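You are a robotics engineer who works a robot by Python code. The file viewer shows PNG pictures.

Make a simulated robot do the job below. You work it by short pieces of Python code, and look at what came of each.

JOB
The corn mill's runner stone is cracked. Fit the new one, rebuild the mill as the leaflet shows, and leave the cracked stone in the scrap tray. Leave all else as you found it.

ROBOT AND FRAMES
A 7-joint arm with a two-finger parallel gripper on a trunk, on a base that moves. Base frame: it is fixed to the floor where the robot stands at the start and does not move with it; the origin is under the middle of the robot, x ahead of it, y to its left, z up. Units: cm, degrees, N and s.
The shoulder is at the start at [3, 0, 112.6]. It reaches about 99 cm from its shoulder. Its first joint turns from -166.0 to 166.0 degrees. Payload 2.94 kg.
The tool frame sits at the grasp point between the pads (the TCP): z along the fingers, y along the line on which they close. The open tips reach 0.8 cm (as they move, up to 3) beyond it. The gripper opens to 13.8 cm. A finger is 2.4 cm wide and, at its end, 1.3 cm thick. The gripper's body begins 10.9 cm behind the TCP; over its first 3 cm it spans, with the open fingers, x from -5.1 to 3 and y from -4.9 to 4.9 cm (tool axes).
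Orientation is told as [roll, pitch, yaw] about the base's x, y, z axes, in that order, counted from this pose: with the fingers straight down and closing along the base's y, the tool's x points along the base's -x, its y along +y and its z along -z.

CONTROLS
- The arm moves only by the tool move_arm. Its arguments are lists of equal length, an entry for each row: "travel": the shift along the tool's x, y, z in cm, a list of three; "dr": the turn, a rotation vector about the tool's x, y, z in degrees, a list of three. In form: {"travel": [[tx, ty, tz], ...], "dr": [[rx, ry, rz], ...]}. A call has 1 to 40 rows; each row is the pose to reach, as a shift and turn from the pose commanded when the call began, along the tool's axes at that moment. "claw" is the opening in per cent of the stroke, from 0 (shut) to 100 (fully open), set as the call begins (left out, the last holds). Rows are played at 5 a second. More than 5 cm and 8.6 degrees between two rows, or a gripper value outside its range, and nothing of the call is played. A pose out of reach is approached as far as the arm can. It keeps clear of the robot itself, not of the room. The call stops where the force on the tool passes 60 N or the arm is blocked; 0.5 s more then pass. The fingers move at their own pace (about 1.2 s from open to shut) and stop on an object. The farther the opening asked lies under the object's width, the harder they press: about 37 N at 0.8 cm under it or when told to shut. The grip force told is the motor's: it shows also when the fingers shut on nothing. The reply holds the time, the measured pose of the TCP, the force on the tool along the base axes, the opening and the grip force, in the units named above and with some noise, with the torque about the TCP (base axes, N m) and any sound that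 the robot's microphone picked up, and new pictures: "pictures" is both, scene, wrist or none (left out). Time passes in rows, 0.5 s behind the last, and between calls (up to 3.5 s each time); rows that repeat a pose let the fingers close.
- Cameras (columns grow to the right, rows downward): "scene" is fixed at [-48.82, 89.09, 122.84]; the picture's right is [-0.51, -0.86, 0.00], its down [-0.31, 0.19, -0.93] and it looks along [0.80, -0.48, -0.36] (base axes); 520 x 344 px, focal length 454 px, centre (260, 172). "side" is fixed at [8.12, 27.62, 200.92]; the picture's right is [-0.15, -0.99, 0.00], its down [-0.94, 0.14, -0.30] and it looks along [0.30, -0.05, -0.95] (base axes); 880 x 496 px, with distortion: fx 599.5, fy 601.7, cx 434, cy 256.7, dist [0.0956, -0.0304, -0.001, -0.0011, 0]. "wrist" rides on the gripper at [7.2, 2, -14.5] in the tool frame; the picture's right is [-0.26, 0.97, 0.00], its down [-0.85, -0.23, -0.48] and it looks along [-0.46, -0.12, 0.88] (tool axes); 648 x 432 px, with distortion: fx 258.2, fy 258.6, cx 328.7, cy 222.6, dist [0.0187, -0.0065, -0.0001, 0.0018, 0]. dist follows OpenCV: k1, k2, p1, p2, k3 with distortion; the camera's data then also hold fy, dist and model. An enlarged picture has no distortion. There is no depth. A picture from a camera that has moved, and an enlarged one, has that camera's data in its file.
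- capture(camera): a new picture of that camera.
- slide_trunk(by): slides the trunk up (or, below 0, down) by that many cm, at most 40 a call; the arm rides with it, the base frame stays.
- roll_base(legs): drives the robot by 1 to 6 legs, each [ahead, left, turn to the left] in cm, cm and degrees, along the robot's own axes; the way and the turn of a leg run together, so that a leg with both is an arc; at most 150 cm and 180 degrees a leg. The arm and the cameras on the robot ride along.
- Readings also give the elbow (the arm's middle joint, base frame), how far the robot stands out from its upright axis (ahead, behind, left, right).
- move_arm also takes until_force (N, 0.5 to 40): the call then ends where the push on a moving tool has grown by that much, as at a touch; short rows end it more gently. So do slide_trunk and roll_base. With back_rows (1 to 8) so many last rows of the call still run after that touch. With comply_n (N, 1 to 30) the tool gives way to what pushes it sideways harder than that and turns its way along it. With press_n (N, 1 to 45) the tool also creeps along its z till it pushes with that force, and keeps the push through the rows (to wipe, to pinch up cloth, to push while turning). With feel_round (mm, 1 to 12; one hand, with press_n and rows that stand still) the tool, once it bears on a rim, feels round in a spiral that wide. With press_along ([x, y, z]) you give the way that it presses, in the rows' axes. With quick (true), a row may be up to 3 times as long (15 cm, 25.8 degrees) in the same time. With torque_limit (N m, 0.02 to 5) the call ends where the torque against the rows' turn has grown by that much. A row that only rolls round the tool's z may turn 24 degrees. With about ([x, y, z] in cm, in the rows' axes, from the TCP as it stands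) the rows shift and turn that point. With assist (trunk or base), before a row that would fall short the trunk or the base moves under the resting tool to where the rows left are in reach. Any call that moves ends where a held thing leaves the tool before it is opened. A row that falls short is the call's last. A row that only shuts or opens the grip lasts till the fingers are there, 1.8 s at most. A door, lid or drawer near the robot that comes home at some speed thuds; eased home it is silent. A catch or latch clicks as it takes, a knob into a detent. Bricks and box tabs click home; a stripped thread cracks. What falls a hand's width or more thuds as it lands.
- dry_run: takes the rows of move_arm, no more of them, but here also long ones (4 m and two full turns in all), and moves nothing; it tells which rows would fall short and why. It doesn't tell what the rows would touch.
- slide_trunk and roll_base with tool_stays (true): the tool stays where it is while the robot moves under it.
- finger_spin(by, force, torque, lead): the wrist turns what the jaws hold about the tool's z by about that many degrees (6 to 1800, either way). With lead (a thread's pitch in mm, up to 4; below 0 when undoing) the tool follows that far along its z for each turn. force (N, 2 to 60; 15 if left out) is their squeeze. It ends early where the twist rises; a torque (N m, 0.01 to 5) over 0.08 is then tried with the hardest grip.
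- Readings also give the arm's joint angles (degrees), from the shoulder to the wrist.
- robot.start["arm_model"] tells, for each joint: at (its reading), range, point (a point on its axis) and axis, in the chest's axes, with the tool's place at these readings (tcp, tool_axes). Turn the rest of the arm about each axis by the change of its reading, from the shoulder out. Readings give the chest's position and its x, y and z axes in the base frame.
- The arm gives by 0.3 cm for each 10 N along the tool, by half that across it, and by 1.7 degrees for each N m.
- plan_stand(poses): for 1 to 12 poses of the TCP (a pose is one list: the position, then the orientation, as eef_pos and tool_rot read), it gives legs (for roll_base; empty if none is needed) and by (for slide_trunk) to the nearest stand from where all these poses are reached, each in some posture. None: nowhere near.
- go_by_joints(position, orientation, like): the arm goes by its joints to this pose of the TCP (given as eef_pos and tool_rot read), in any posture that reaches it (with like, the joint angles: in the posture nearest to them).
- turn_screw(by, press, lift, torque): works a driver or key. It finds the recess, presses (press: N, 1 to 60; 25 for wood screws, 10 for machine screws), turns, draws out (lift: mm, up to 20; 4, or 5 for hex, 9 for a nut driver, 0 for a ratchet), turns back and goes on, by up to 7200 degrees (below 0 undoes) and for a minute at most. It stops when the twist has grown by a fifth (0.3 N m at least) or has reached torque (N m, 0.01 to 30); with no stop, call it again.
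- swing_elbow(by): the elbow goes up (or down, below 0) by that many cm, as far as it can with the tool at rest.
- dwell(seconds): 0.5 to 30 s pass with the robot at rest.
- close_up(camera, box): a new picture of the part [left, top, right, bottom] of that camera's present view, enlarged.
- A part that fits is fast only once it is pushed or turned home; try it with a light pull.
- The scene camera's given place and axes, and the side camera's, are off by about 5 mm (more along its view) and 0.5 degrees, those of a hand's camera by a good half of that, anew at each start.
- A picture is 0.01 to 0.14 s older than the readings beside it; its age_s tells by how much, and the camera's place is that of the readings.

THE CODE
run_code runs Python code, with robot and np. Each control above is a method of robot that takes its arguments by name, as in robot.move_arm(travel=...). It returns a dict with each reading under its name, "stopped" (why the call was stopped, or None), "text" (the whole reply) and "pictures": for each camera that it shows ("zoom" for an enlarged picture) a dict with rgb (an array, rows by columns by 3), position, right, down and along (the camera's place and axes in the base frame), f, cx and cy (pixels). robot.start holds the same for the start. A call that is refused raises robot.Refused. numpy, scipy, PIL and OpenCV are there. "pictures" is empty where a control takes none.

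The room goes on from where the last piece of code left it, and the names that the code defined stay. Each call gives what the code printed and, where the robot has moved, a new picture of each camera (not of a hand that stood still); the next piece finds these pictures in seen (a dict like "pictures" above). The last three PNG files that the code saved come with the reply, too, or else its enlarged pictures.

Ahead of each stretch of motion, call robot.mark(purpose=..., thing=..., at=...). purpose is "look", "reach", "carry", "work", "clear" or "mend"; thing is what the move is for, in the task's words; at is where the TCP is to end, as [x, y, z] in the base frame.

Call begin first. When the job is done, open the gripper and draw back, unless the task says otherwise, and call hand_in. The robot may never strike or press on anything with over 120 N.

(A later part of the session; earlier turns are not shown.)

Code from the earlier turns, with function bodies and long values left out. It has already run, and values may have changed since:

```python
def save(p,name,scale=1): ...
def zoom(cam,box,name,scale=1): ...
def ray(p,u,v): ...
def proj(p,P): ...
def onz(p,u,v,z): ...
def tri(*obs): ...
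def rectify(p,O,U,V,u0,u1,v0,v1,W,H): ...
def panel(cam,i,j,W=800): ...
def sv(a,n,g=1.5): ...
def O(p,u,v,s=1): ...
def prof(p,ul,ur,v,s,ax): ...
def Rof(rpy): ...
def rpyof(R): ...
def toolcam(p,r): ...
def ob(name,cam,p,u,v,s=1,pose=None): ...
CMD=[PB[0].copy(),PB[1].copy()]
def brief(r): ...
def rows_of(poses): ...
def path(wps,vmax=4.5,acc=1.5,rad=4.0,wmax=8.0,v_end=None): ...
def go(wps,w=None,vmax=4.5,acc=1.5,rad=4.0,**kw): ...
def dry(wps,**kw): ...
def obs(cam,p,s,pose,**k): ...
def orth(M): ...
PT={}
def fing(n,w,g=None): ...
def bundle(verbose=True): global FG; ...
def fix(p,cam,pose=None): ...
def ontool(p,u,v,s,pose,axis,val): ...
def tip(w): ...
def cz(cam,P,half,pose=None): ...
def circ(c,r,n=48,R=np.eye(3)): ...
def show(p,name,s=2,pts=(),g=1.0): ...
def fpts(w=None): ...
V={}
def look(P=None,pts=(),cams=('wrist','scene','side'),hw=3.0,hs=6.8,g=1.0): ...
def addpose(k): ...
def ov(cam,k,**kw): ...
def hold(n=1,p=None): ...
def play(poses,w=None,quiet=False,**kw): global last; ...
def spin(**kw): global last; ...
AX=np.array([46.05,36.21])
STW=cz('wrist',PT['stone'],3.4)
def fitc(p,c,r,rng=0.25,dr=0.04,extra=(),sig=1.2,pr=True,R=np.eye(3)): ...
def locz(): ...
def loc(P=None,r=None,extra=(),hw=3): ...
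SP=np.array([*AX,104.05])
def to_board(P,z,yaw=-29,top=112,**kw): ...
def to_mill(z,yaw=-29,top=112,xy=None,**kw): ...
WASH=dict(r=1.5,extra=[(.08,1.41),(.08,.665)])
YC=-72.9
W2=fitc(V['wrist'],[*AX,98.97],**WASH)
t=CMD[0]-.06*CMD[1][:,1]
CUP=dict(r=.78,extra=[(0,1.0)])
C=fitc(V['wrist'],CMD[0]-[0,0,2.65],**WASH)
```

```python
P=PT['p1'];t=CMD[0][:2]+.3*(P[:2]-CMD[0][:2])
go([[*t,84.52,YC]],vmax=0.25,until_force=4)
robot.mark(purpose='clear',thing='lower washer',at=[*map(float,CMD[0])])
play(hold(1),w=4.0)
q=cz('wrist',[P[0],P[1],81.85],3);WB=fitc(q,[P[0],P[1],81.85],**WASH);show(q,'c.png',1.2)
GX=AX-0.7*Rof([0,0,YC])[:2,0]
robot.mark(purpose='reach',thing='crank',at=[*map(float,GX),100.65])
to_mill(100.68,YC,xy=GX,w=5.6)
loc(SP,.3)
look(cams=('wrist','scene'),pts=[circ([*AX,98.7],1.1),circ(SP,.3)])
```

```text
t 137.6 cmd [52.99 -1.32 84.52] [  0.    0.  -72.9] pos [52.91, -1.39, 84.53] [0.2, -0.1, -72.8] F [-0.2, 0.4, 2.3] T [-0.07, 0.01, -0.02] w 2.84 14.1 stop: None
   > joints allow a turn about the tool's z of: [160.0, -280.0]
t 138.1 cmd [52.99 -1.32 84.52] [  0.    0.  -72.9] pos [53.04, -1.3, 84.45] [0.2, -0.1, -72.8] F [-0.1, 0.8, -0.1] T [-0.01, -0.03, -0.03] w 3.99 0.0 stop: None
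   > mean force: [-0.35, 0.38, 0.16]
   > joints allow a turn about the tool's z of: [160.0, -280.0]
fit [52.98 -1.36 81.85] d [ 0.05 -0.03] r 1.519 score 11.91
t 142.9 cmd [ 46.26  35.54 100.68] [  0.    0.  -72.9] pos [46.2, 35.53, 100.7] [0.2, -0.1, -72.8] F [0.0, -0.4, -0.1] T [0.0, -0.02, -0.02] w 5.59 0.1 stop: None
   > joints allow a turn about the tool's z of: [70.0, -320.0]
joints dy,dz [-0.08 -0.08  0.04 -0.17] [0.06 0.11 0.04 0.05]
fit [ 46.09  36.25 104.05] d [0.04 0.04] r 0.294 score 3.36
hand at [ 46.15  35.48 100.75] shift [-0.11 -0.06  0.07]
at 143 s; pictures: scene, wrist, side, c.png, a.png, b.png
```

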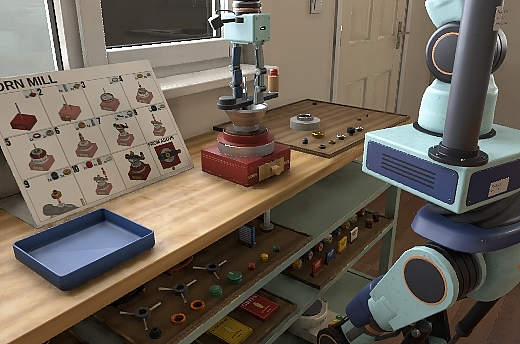

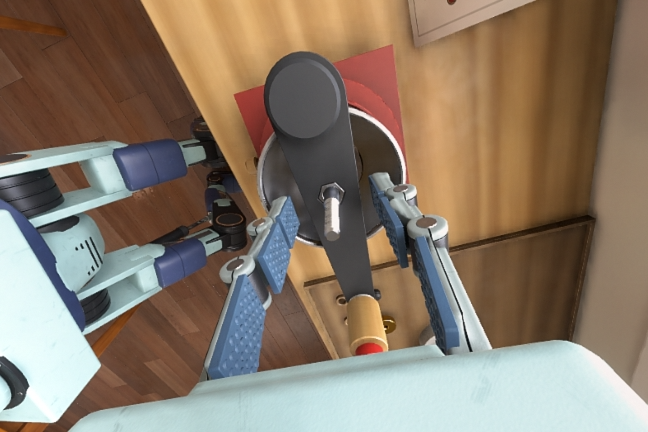

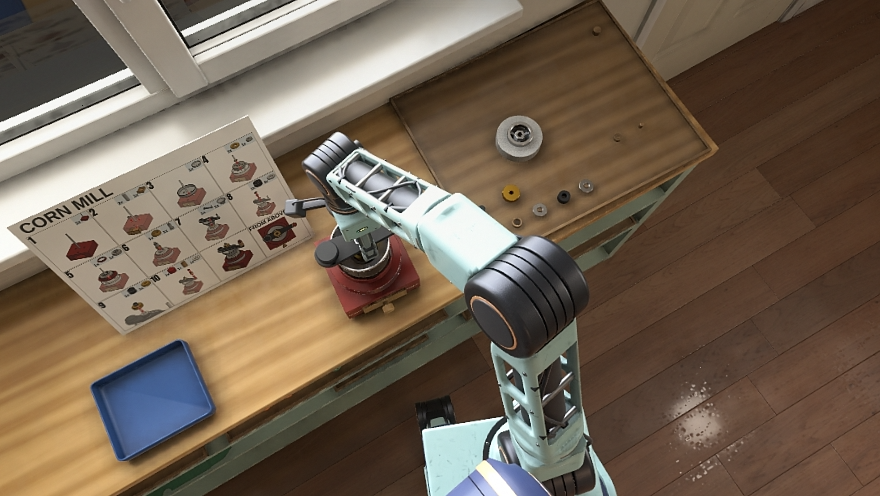

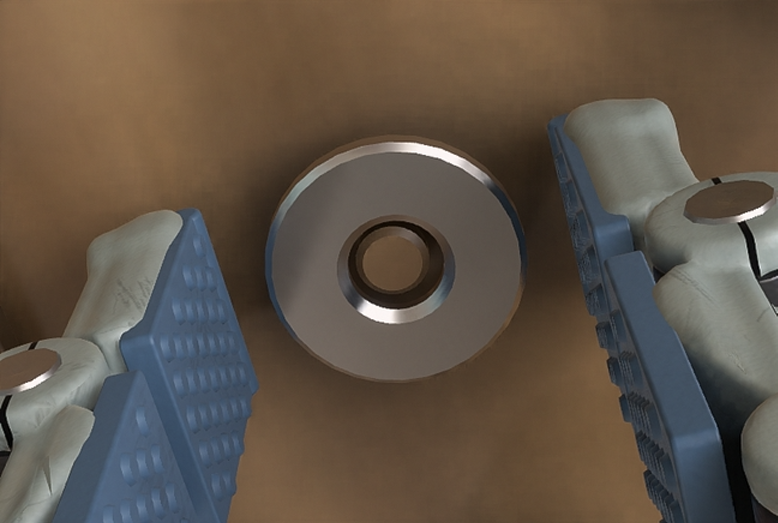

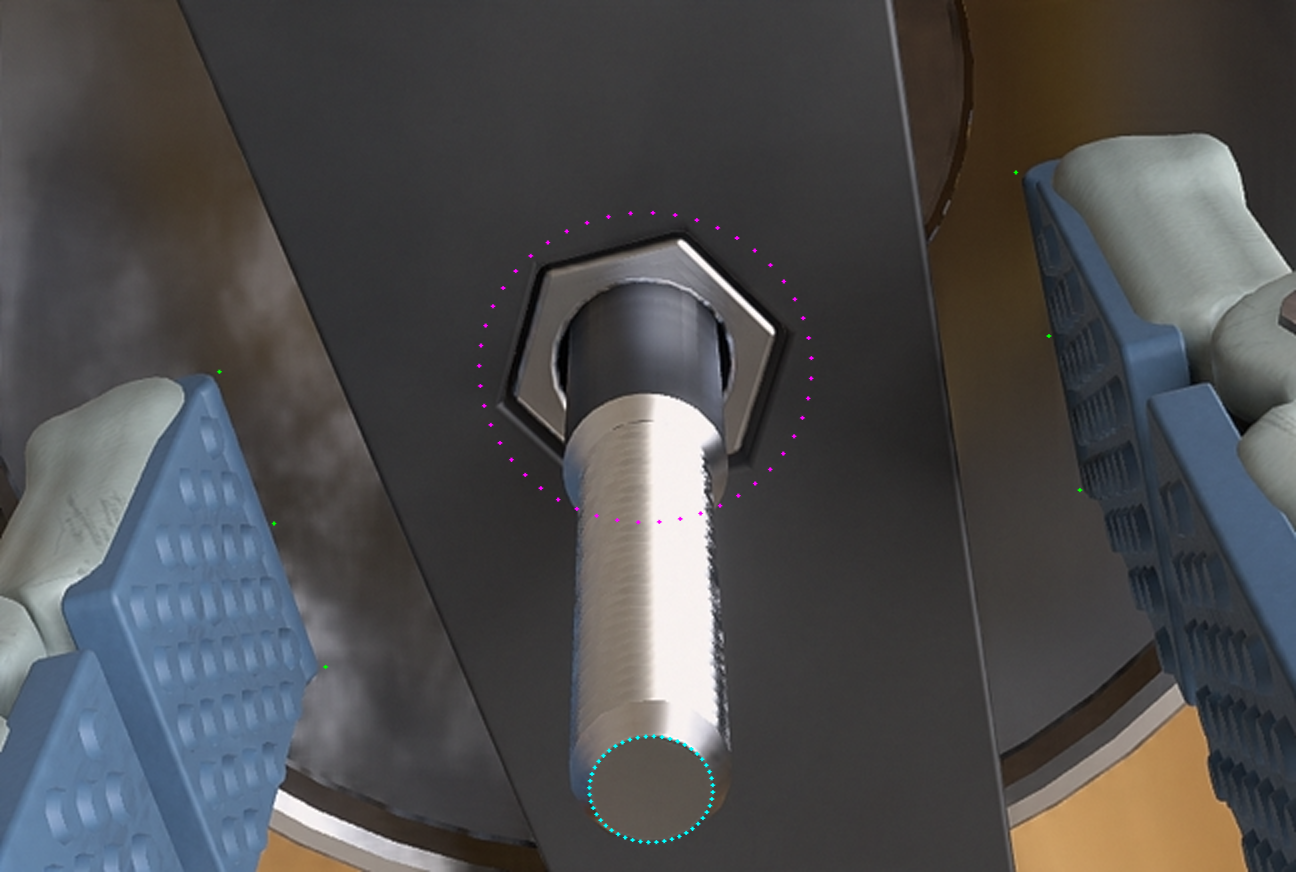

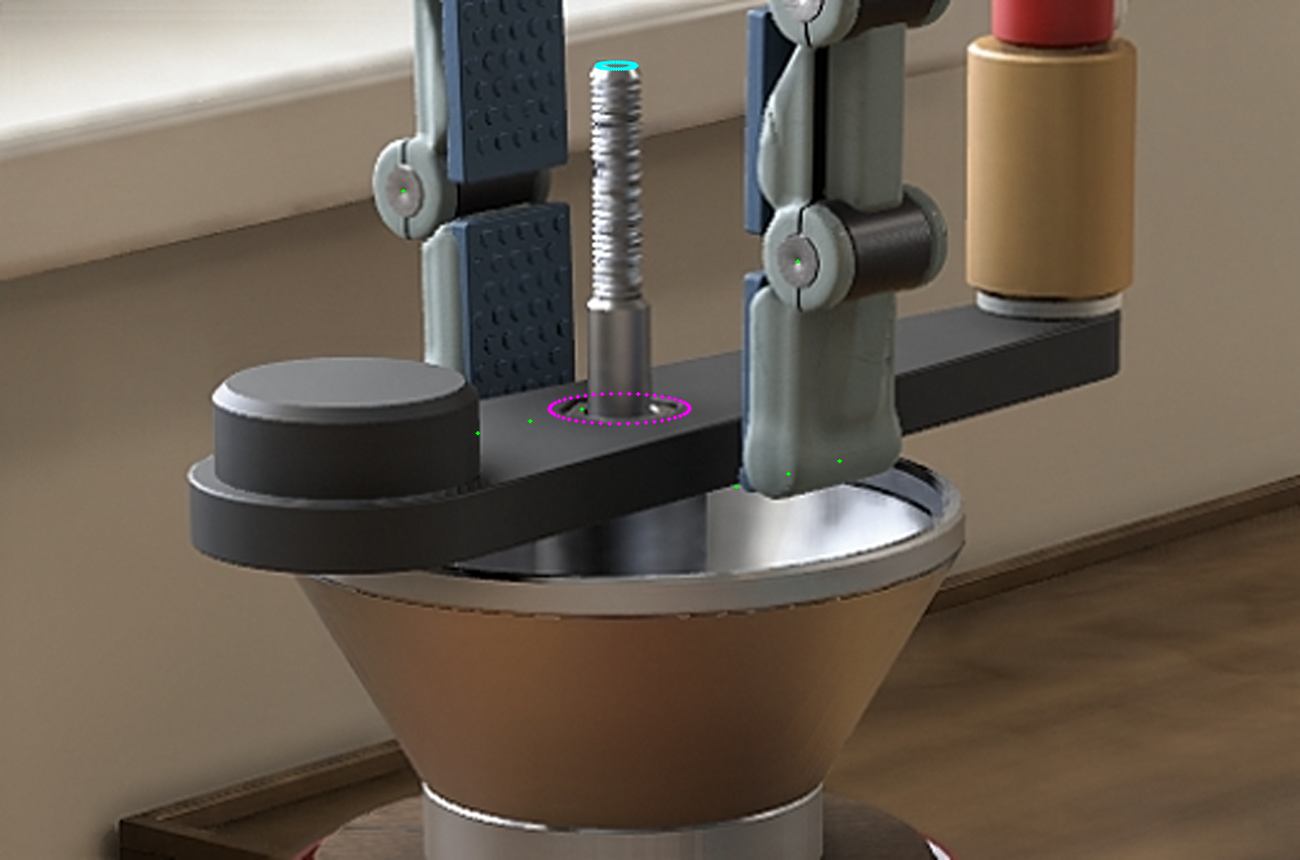

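```python
def hexang(p,uv,z,c=None,s=2):
    Q=np.array([onz(*O(p,*a,s),z) for a in uv]);c=Q.mean(0)[:2] if c is None else c
    d=Q[:,:2]-c;a=np.degrees(np.angle(np.exp(6j*np.arctan2(d[:,1],d[:,0])).mean()))/6
    print('hex centre',c,'r',np.linalg.norm(d,axis=1),'corner azimuth mod 60: %.1f'%(a%60));return a%60
hexang(V['wrist'],[(541,270),(681,236),(778,331),(513,395),(740,452)],98.6,AX)
hexang(STW,[(634,279),(782,343),(841,473),(753,540),(607,484),(541,355)],84.2)
t=CMD[0]+.06*CMD[1][:,1]-[0,0,.06]
play(hold(4,t),w=2.9)
robot.mark(purpose='carry',thing='crank',at=[33,56,83])
r=go([[t[0],t[1],102.2,YC,.25],[t[0],t[1],107.7,YC,.5]],acc=.25,until_force=14,rad=.01)
loc()
look(cams=('wrist','scene'),hw=6,hs=8)
```

```text
hex centre [46.05 36.21] r [0.96 0.93 0.91 0.91 0.9 ] corner azimuth mod 60: 17.5
hex centre [69.88 -0.08] r [1.13 1.1  1.12 1.12 1.12 1.13] corner azimuth mod 60: 19.2
t 144.3 cmd [ 46.21  35.49 100.69] [  0.    0.  -72.9] pos [46.17, 35.59, 100.68] [0.2, -0.1, -72.8] F [0.4, -0.5, 0.8] T [-0.01, 0.01, 0.0] w 4.02 36.3 stop: None
   > mean force: [-0.37, -0.64, 1.18]
   > joints allow a turn about the tool's z of: [70.0, -320.0]
t 148.5 cmd [ 46.21  35.49 107.7 ] [  0.    0.  -72.9] pos [46.29, 35.59, 107.56] [0.2, -0.1, -72.8] F [0.4, -0.6, -2.5] T [0.04, -0.02, -0.04] w 4.02 36.4 stop: None
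   > joints allow a turn about the tool's z of: [70.0, -320.0]
joints dy,dz [0.14 0.31 0.25 0.22] [-0.14 -0.15 -0.18 -0.19]
hand at [ 46.43  35.56 107.53] shift [ 0.22  0.07 -0.17]
at 149 s; pictures: scene, wrist, side, a.png, b.png
```

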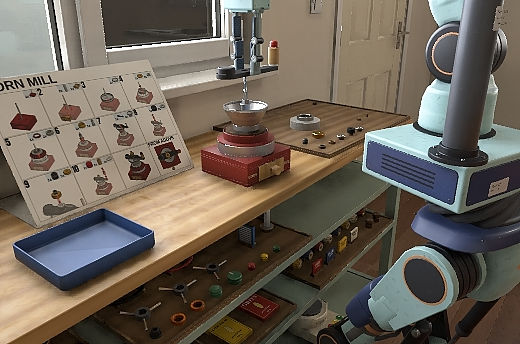

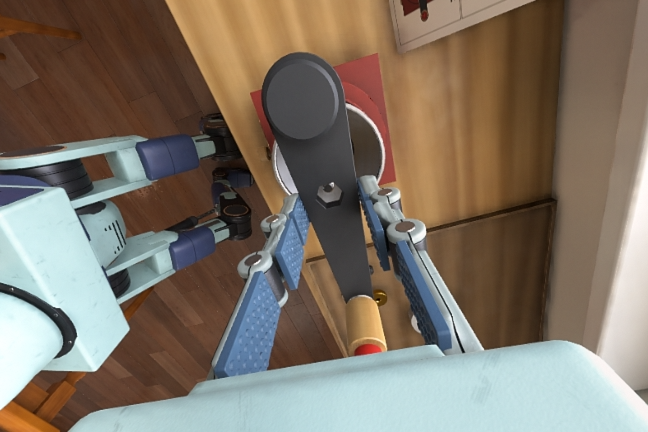

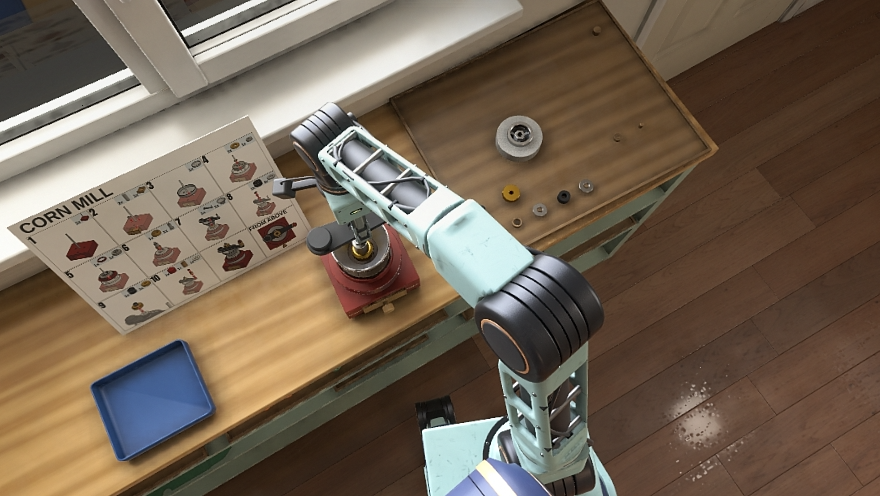

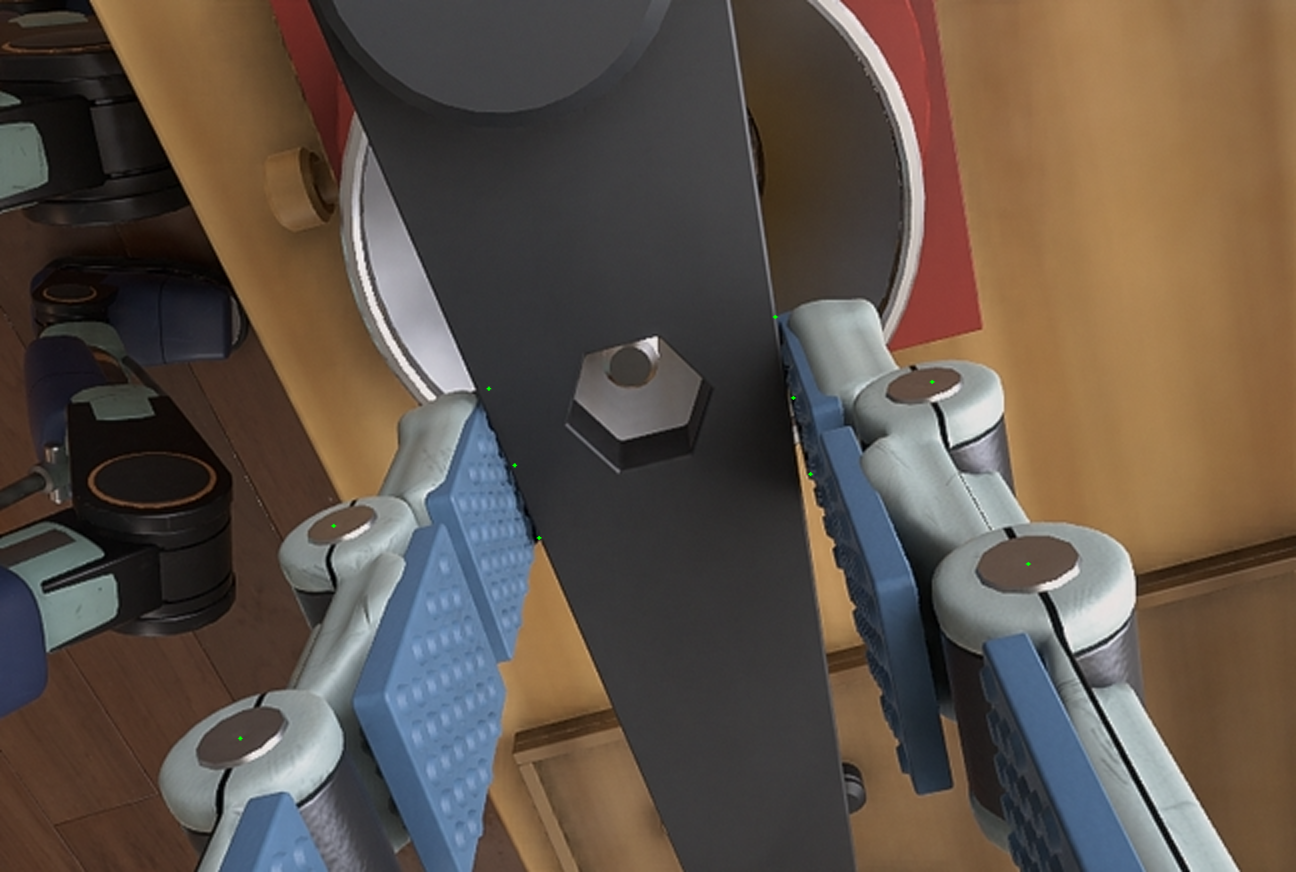

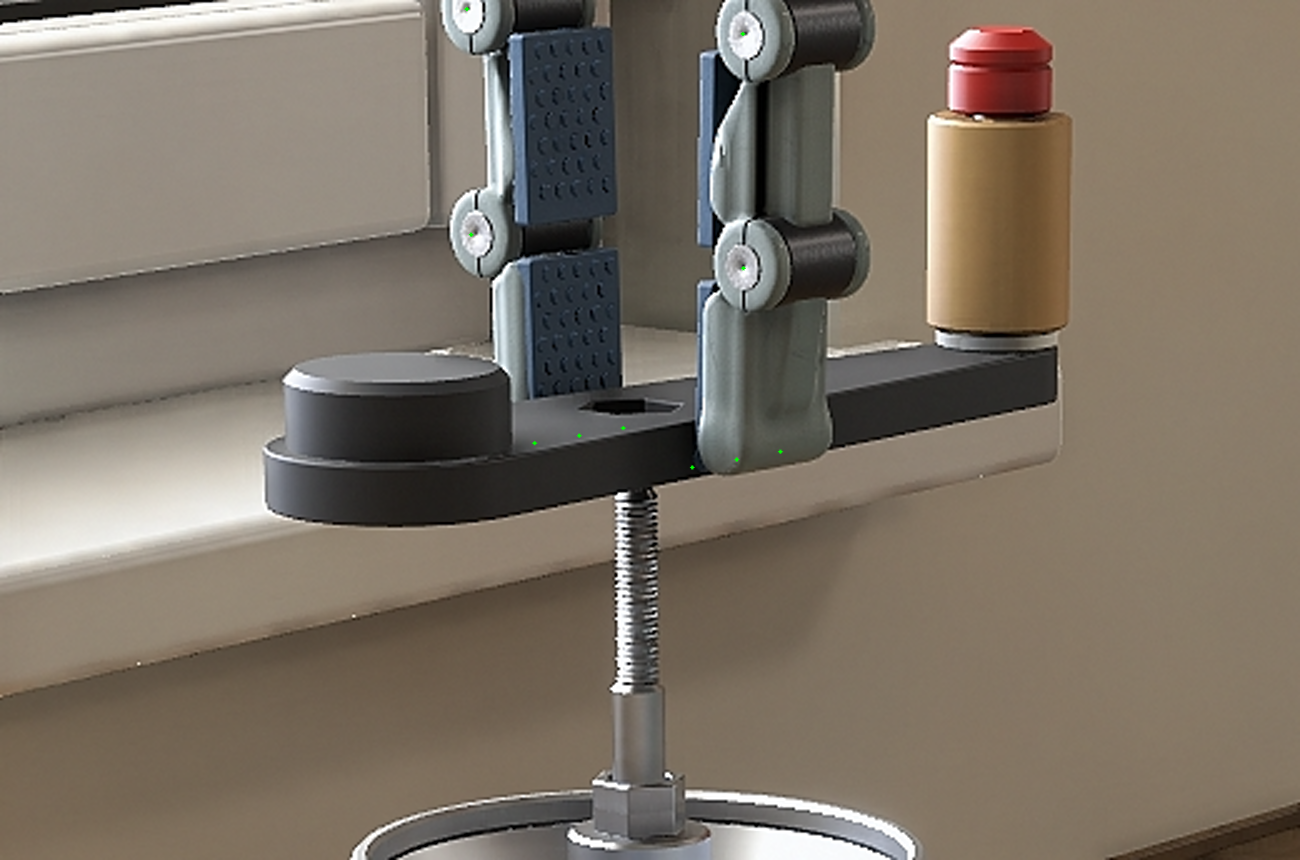

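```python
CMD[0]=np.array([46.3,35.55,107.58])
x,y=CMD[0][:2];CR=np.array([34.6,57.7])
robot.mark(purpose='carry',thing='crank',at=[34.6,57.7,83.0])
go([[x,y,111.5,YC],[*CR,110.5,YC],[*CR,83.8,YC,3]],rad=5,vmax=4,acc=1.2)
go([[*CR,82.4,YC]],vmax=0.14,until_force=4)
print(locz())
look(cams=('wrist','scene'),hw=6,hs=8)
M=cz('side',[*AX,96],7.4);show(M,'c.png',1.5,[circ([*AX,97.0],5.4)])
```

```text
t 152.8 cmd [34.6 57.7 83.8] [  0.    0.  -72.9] pos [34.53, 57.71, 83.77] [0.1, 0.2, -72.8] F [0.3, -0.5, -2.4] T [-0.02, 0.0, 0.02] w 4.02 36.5 stop: None
   > joints allow a turn about the tool's z of: [80.0, -340.0]
t 154.9 cmd [34.6  57.7  83.09] [  0.    0.  -72.9] pos [34.5, 57.61, 83.09] [0.1, 0.1, -72.8] F [-0.7, 0.0, -2.0] T [-0.08, 0.01, 0.0] w 4.02 36.2 stop: stopped in row 8: the force on the tool changed by as much as was asked; the commanded pose now lies on the row's line, as far along as the tool got
   > joints allow a turn about the tool's z of: [80.0, -340.0]
   > stopped in row 8: the force on the tool changed by as much as was asked; the commanded pose now lies on the row's line, as far along as the tool got
joints dy,dz [-0.02  0.08 -0.   -0.05] [-0.05  0.04 -0.01 -0.  ]
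[ 0.  0. -0.]
at 155 s; pictures: scene, wrist, side, a.png, b.png, c.png
```

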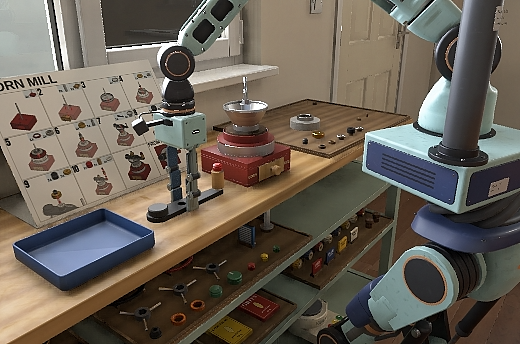

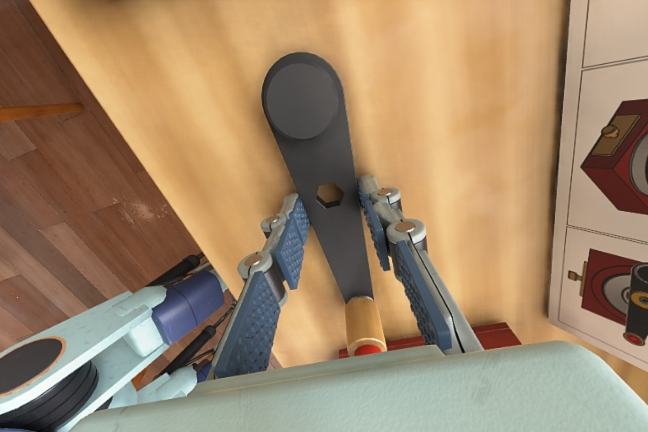

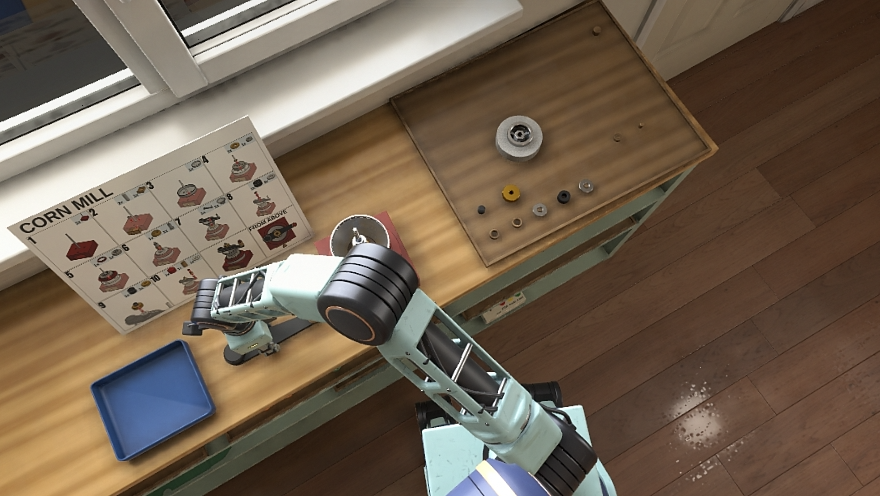

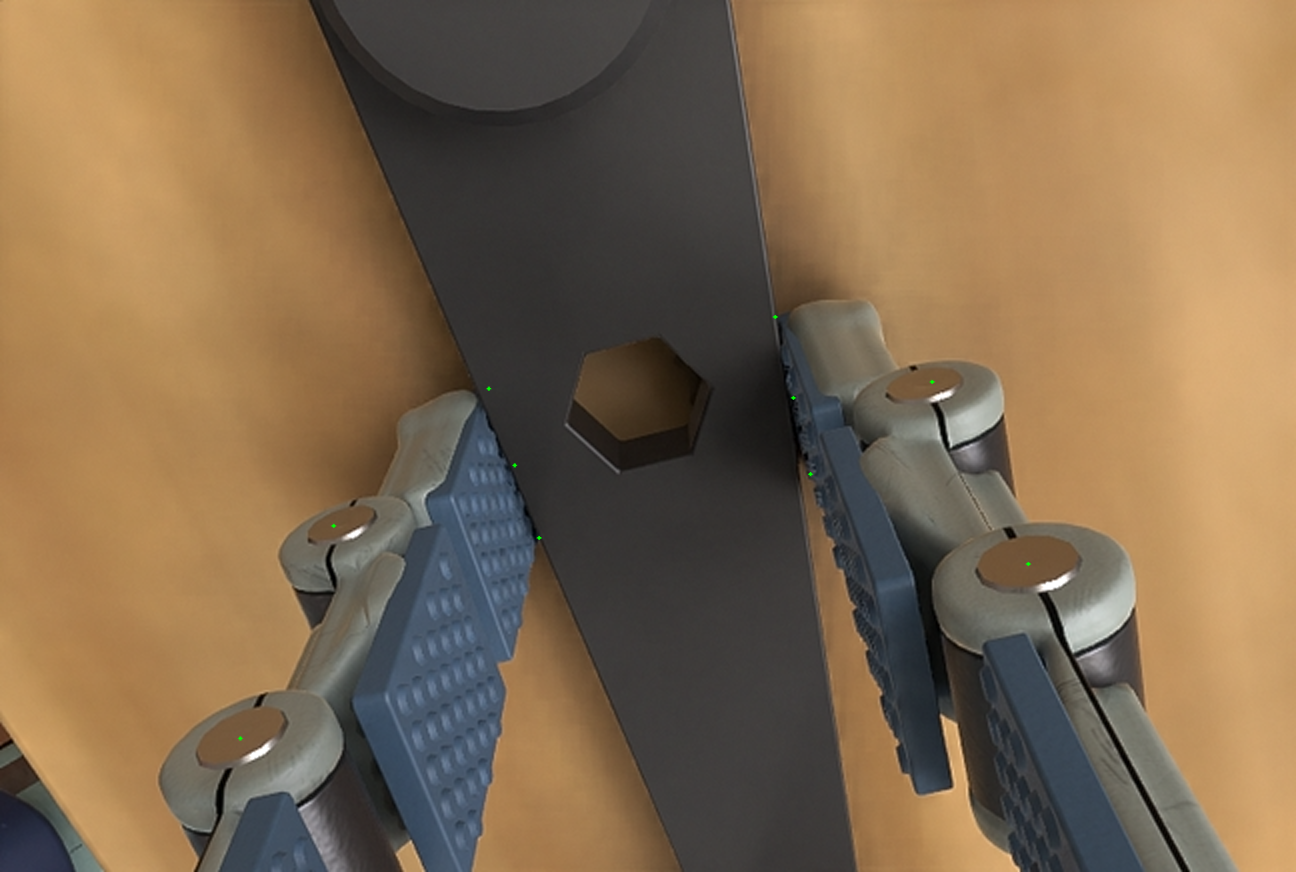

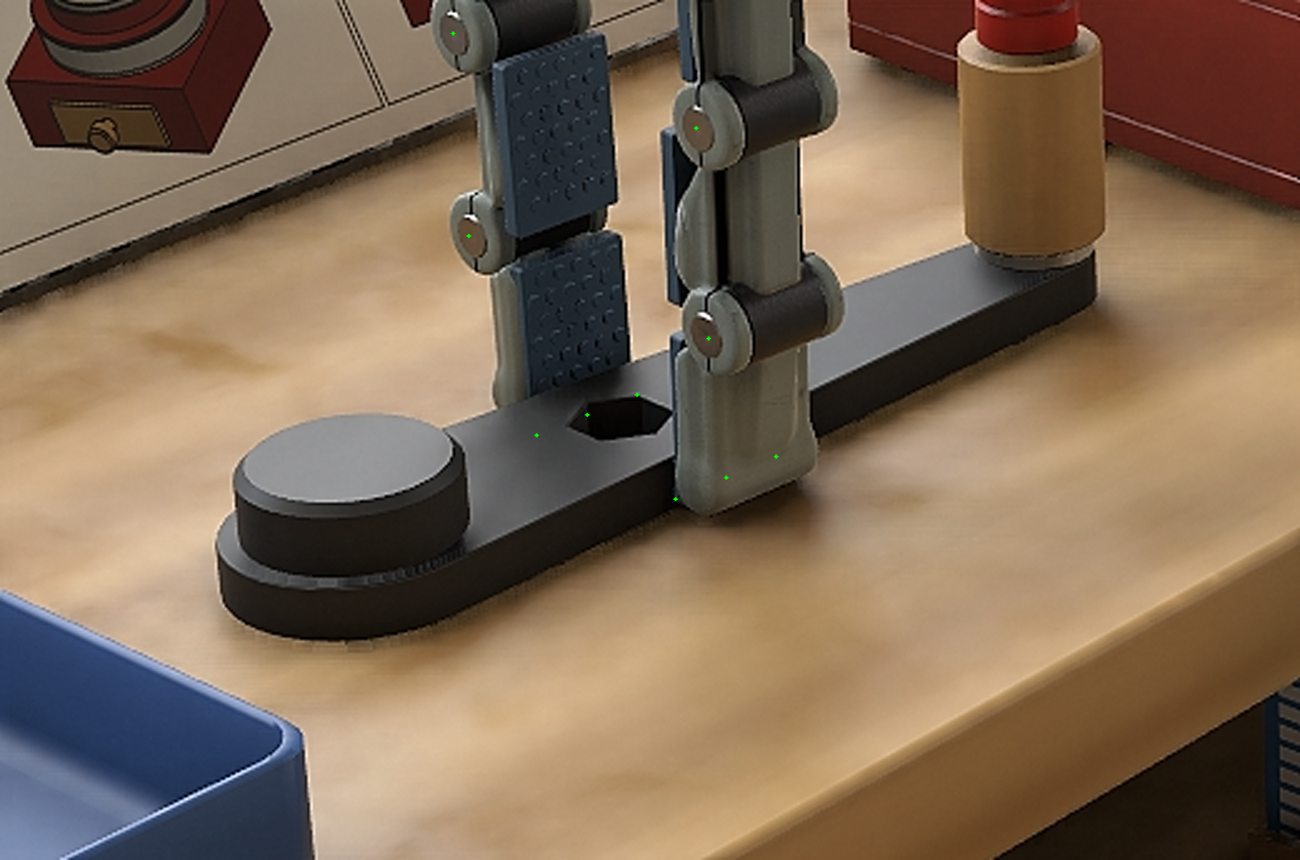

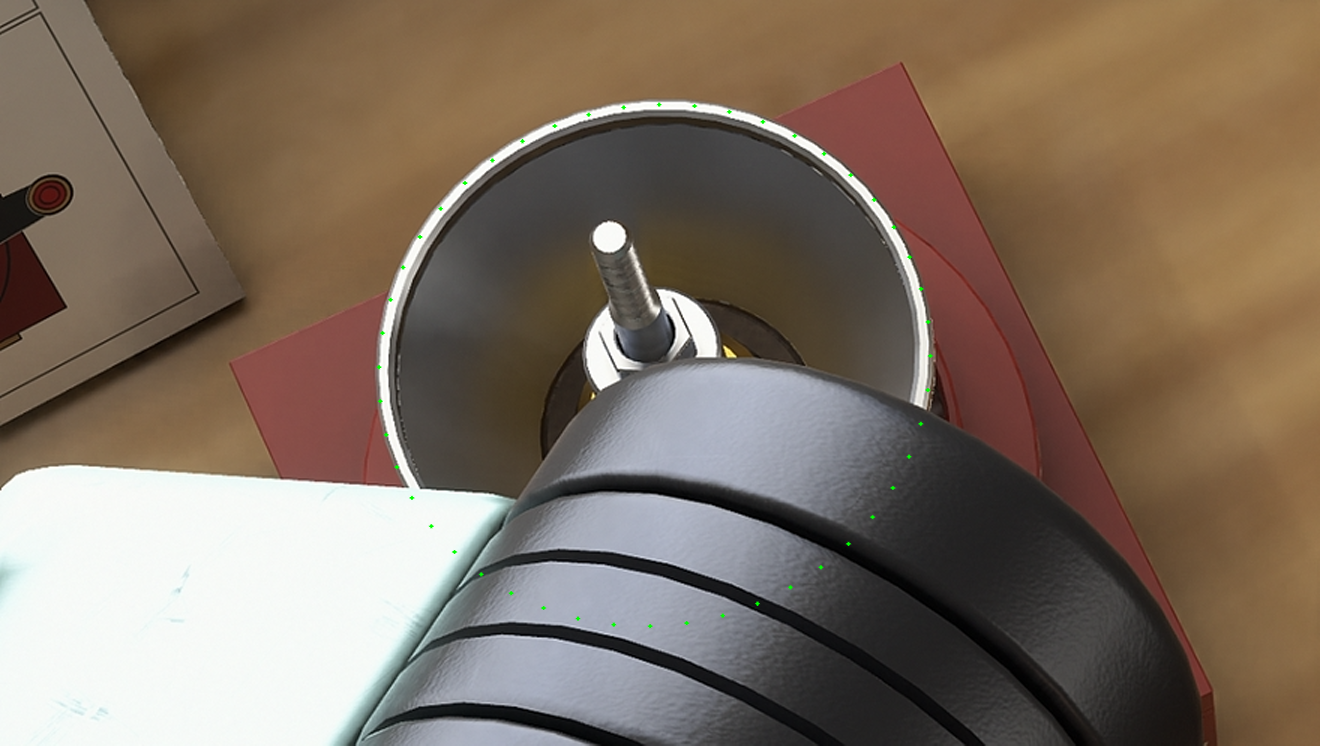

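```python
robot.mark(purpose='clear',thing='crank',at=[34.6,57.7,83.1])
play(hold(1),w=5.2)
q=cz('wrist',CMD[0]-[0,0,2.6],6);show(q,'c.png',2);CRW=q;CRP=CMD[0].copy()
robot.mark(purpose='reach',thing='hopper',at=[*map(float,AX),97.4])
go([[*CR,96,YC],[39,49.5,110,-52],[*AX,110,-29],[*AX,97.4,-29,2.2]],w=12.4,rad=5)
loc(SP,.3)
look(P=[*AX,96],cams=('wrist','scene'),hw=6.5,hs=8,pts=[circ([*AX,97.0],5.4)])
HOP=fitc(V['wrist'],[*AX,97.0],5.4)
```

```text
t 155.6 cmd [34.6  57.7  83.09] [  0.    0.  -72.9] pos [34.49, 57.6, 83.1] [0.1, 0.1, -72.8] F [-0.5, -0.4, -0.4] T [0.03, 0.01, 0.01] w 5.2 0.1 stop: None
   > mean force: [-0.23, -0.14, -0.98]
   > joints allow a turn about the tool's z of: [80.0, -340.0]
t 160.0 cmd [46.05 36.21 97.4 ] [  0.   0. -29.] pos [46.07, 36.3, 97.45] [0.1, 0.1, -29.0] F [0.3, -0.3, -0.7] T [0.0, 0.03, -0.01] w 12.46 0.0 stop: None
   > joints allow a turn about the tool's z of: [110.0, -280.0]
joints dy,dz [-0.03  0.1   0.12 -0.01] [ 0.    0.02 -0.01  0.05]
fit [ 45.99  36.23 104.05] d [-0.06  0.02] r 0.290 score 3.28
hand at [46.13 36.23 97.42] shift [0.08 0.02 0.02]
fit [46.22 36.23 97.  ] d [0.17 0.02] r 5.395 score 4.97
at 160 s; pictures: scene, wrist, side, c.png, a.png, b.png
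```

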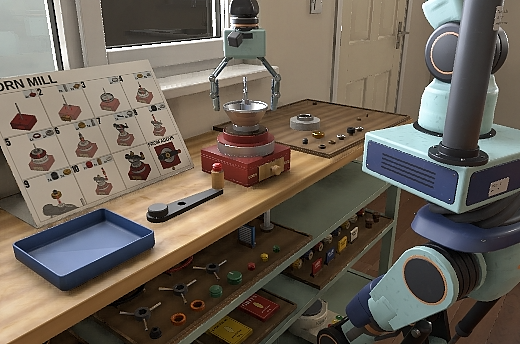

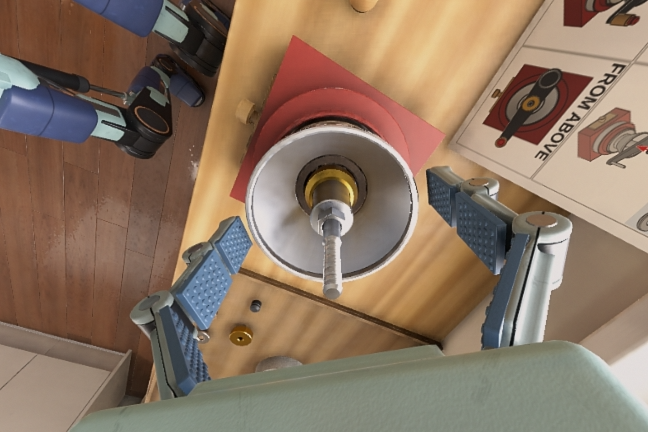

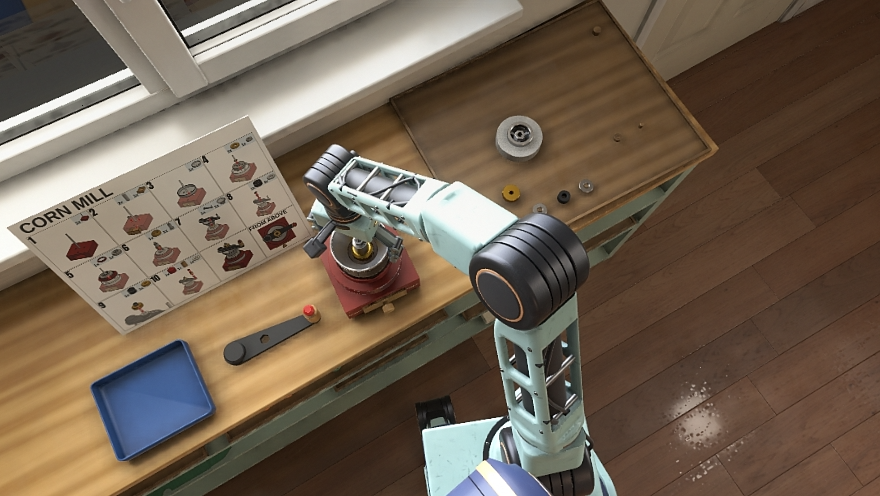

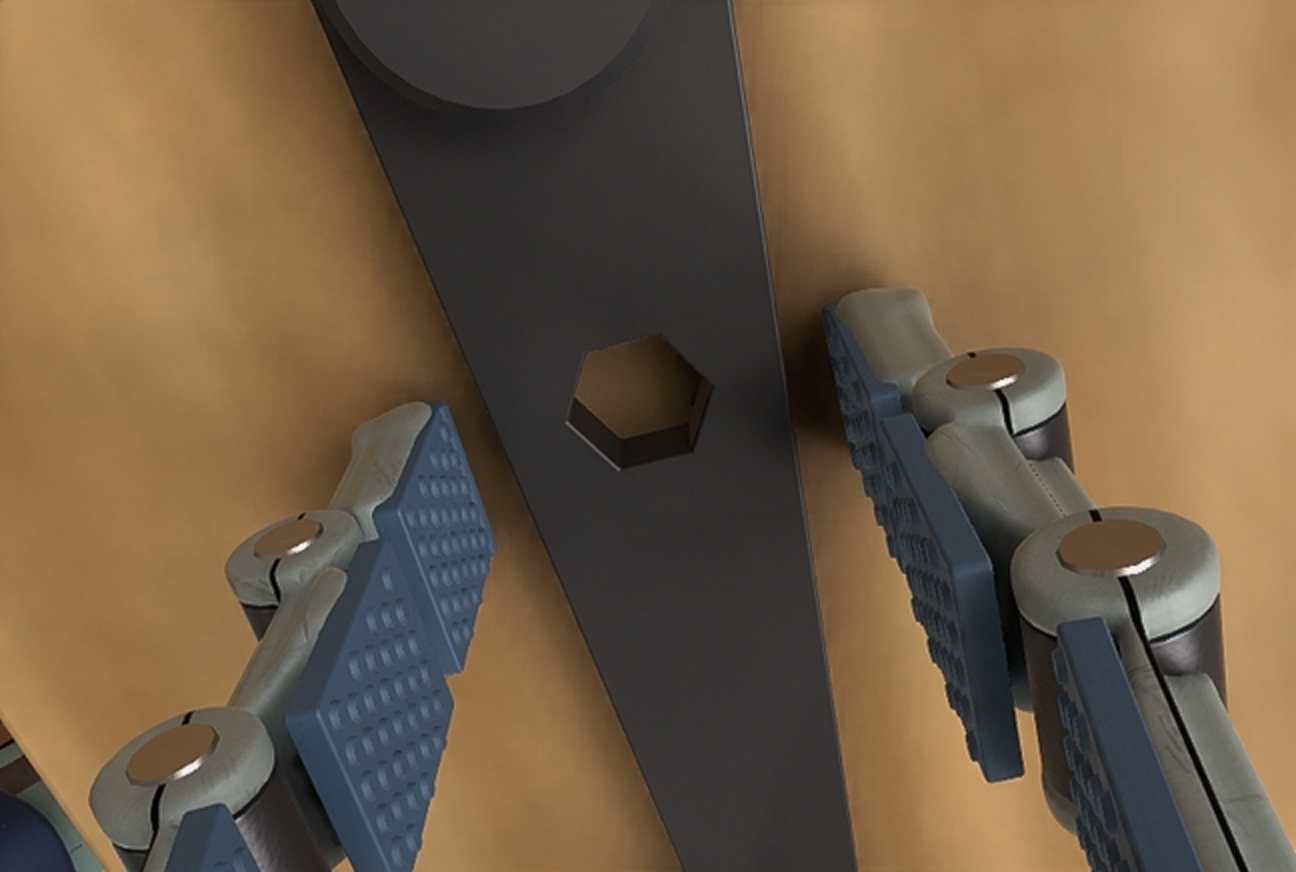

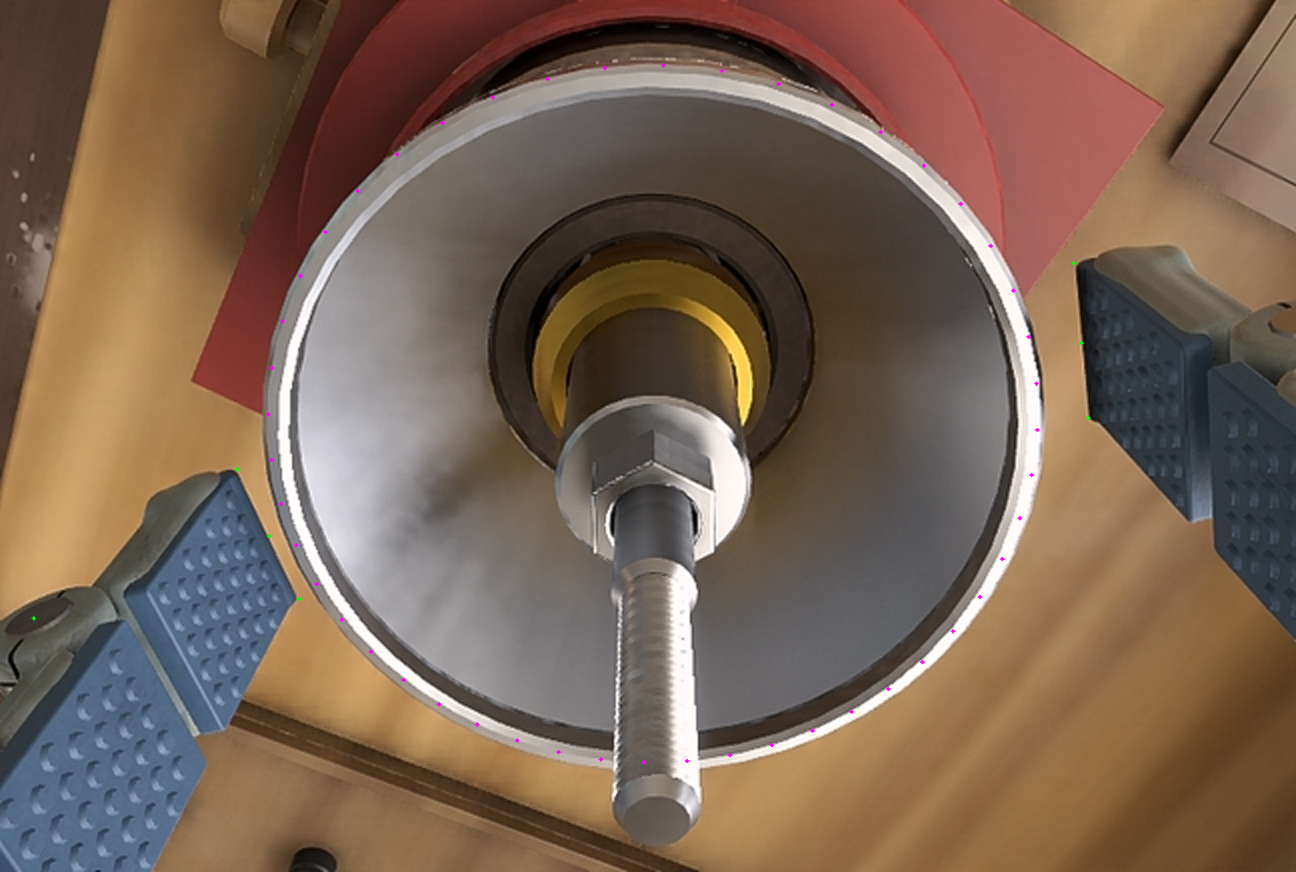

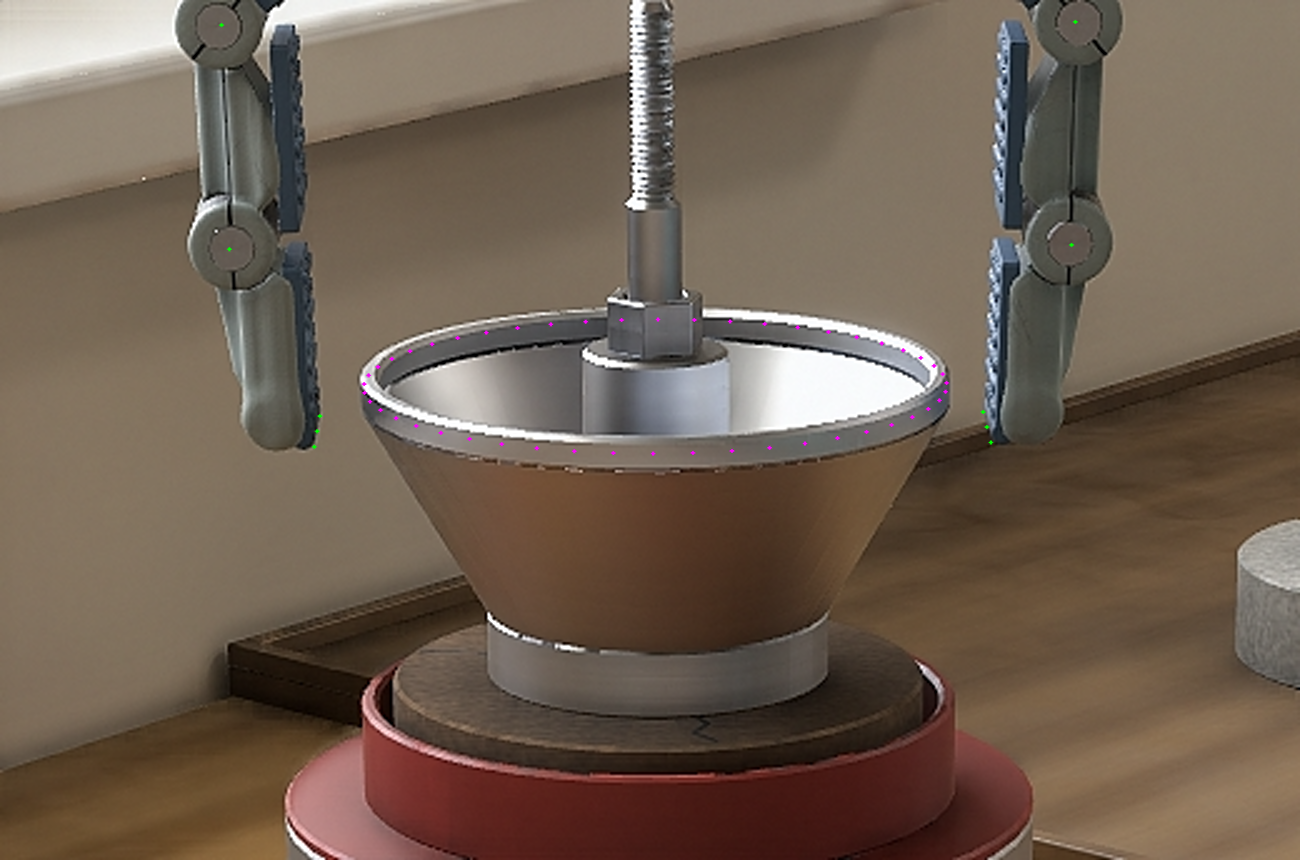

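```python
HOPS0=V['scene'];HOPW0=V['wrist']
t=CMD[0]+[-.02,0,0]
play(hold(4,t),w=10.2)
robot.mark(purpose='carry',thing='hopper',at=[67.8,12.2,86.9])
r=go([[t[0],t[1],99.4,-29]],vmax=.3,acc=.25,until_force=10)
look(P=[*AX,96],cams=('wrist','scene'),hw=6.5,hs=8)
```

```text
t 161.3 cmd [46.11 36.23 97.42] [  0.   0. -29.] pos [46.05, 36.14, 97.37] [0.2, 0.0, -29.0] F [0.0, 0.0, -1.0] T [0.01, -0.01, 0.0] w 10.84 22.0 stop: None
   > mean force: [-0.15, 0.0, 0.37]
   > joints allow a turn about the tool's z of: [110.0, -280.0]
t 163.3 cmd [46.11 36.23 99.4 ] [  0.   0. -29.] pos [45.97, 36.21, 99.38] [0.2, 0.1, -29.0] F [0.2, 0.4, -0.8] T [-0.01, -0.03, -0.01] w 10.84 22.0 stop: None
   > joints allow a turn about the tool's z of: [110.0, -280.0]
at 163 s; pictures: scene, wrist, side, a.png, b.png
```

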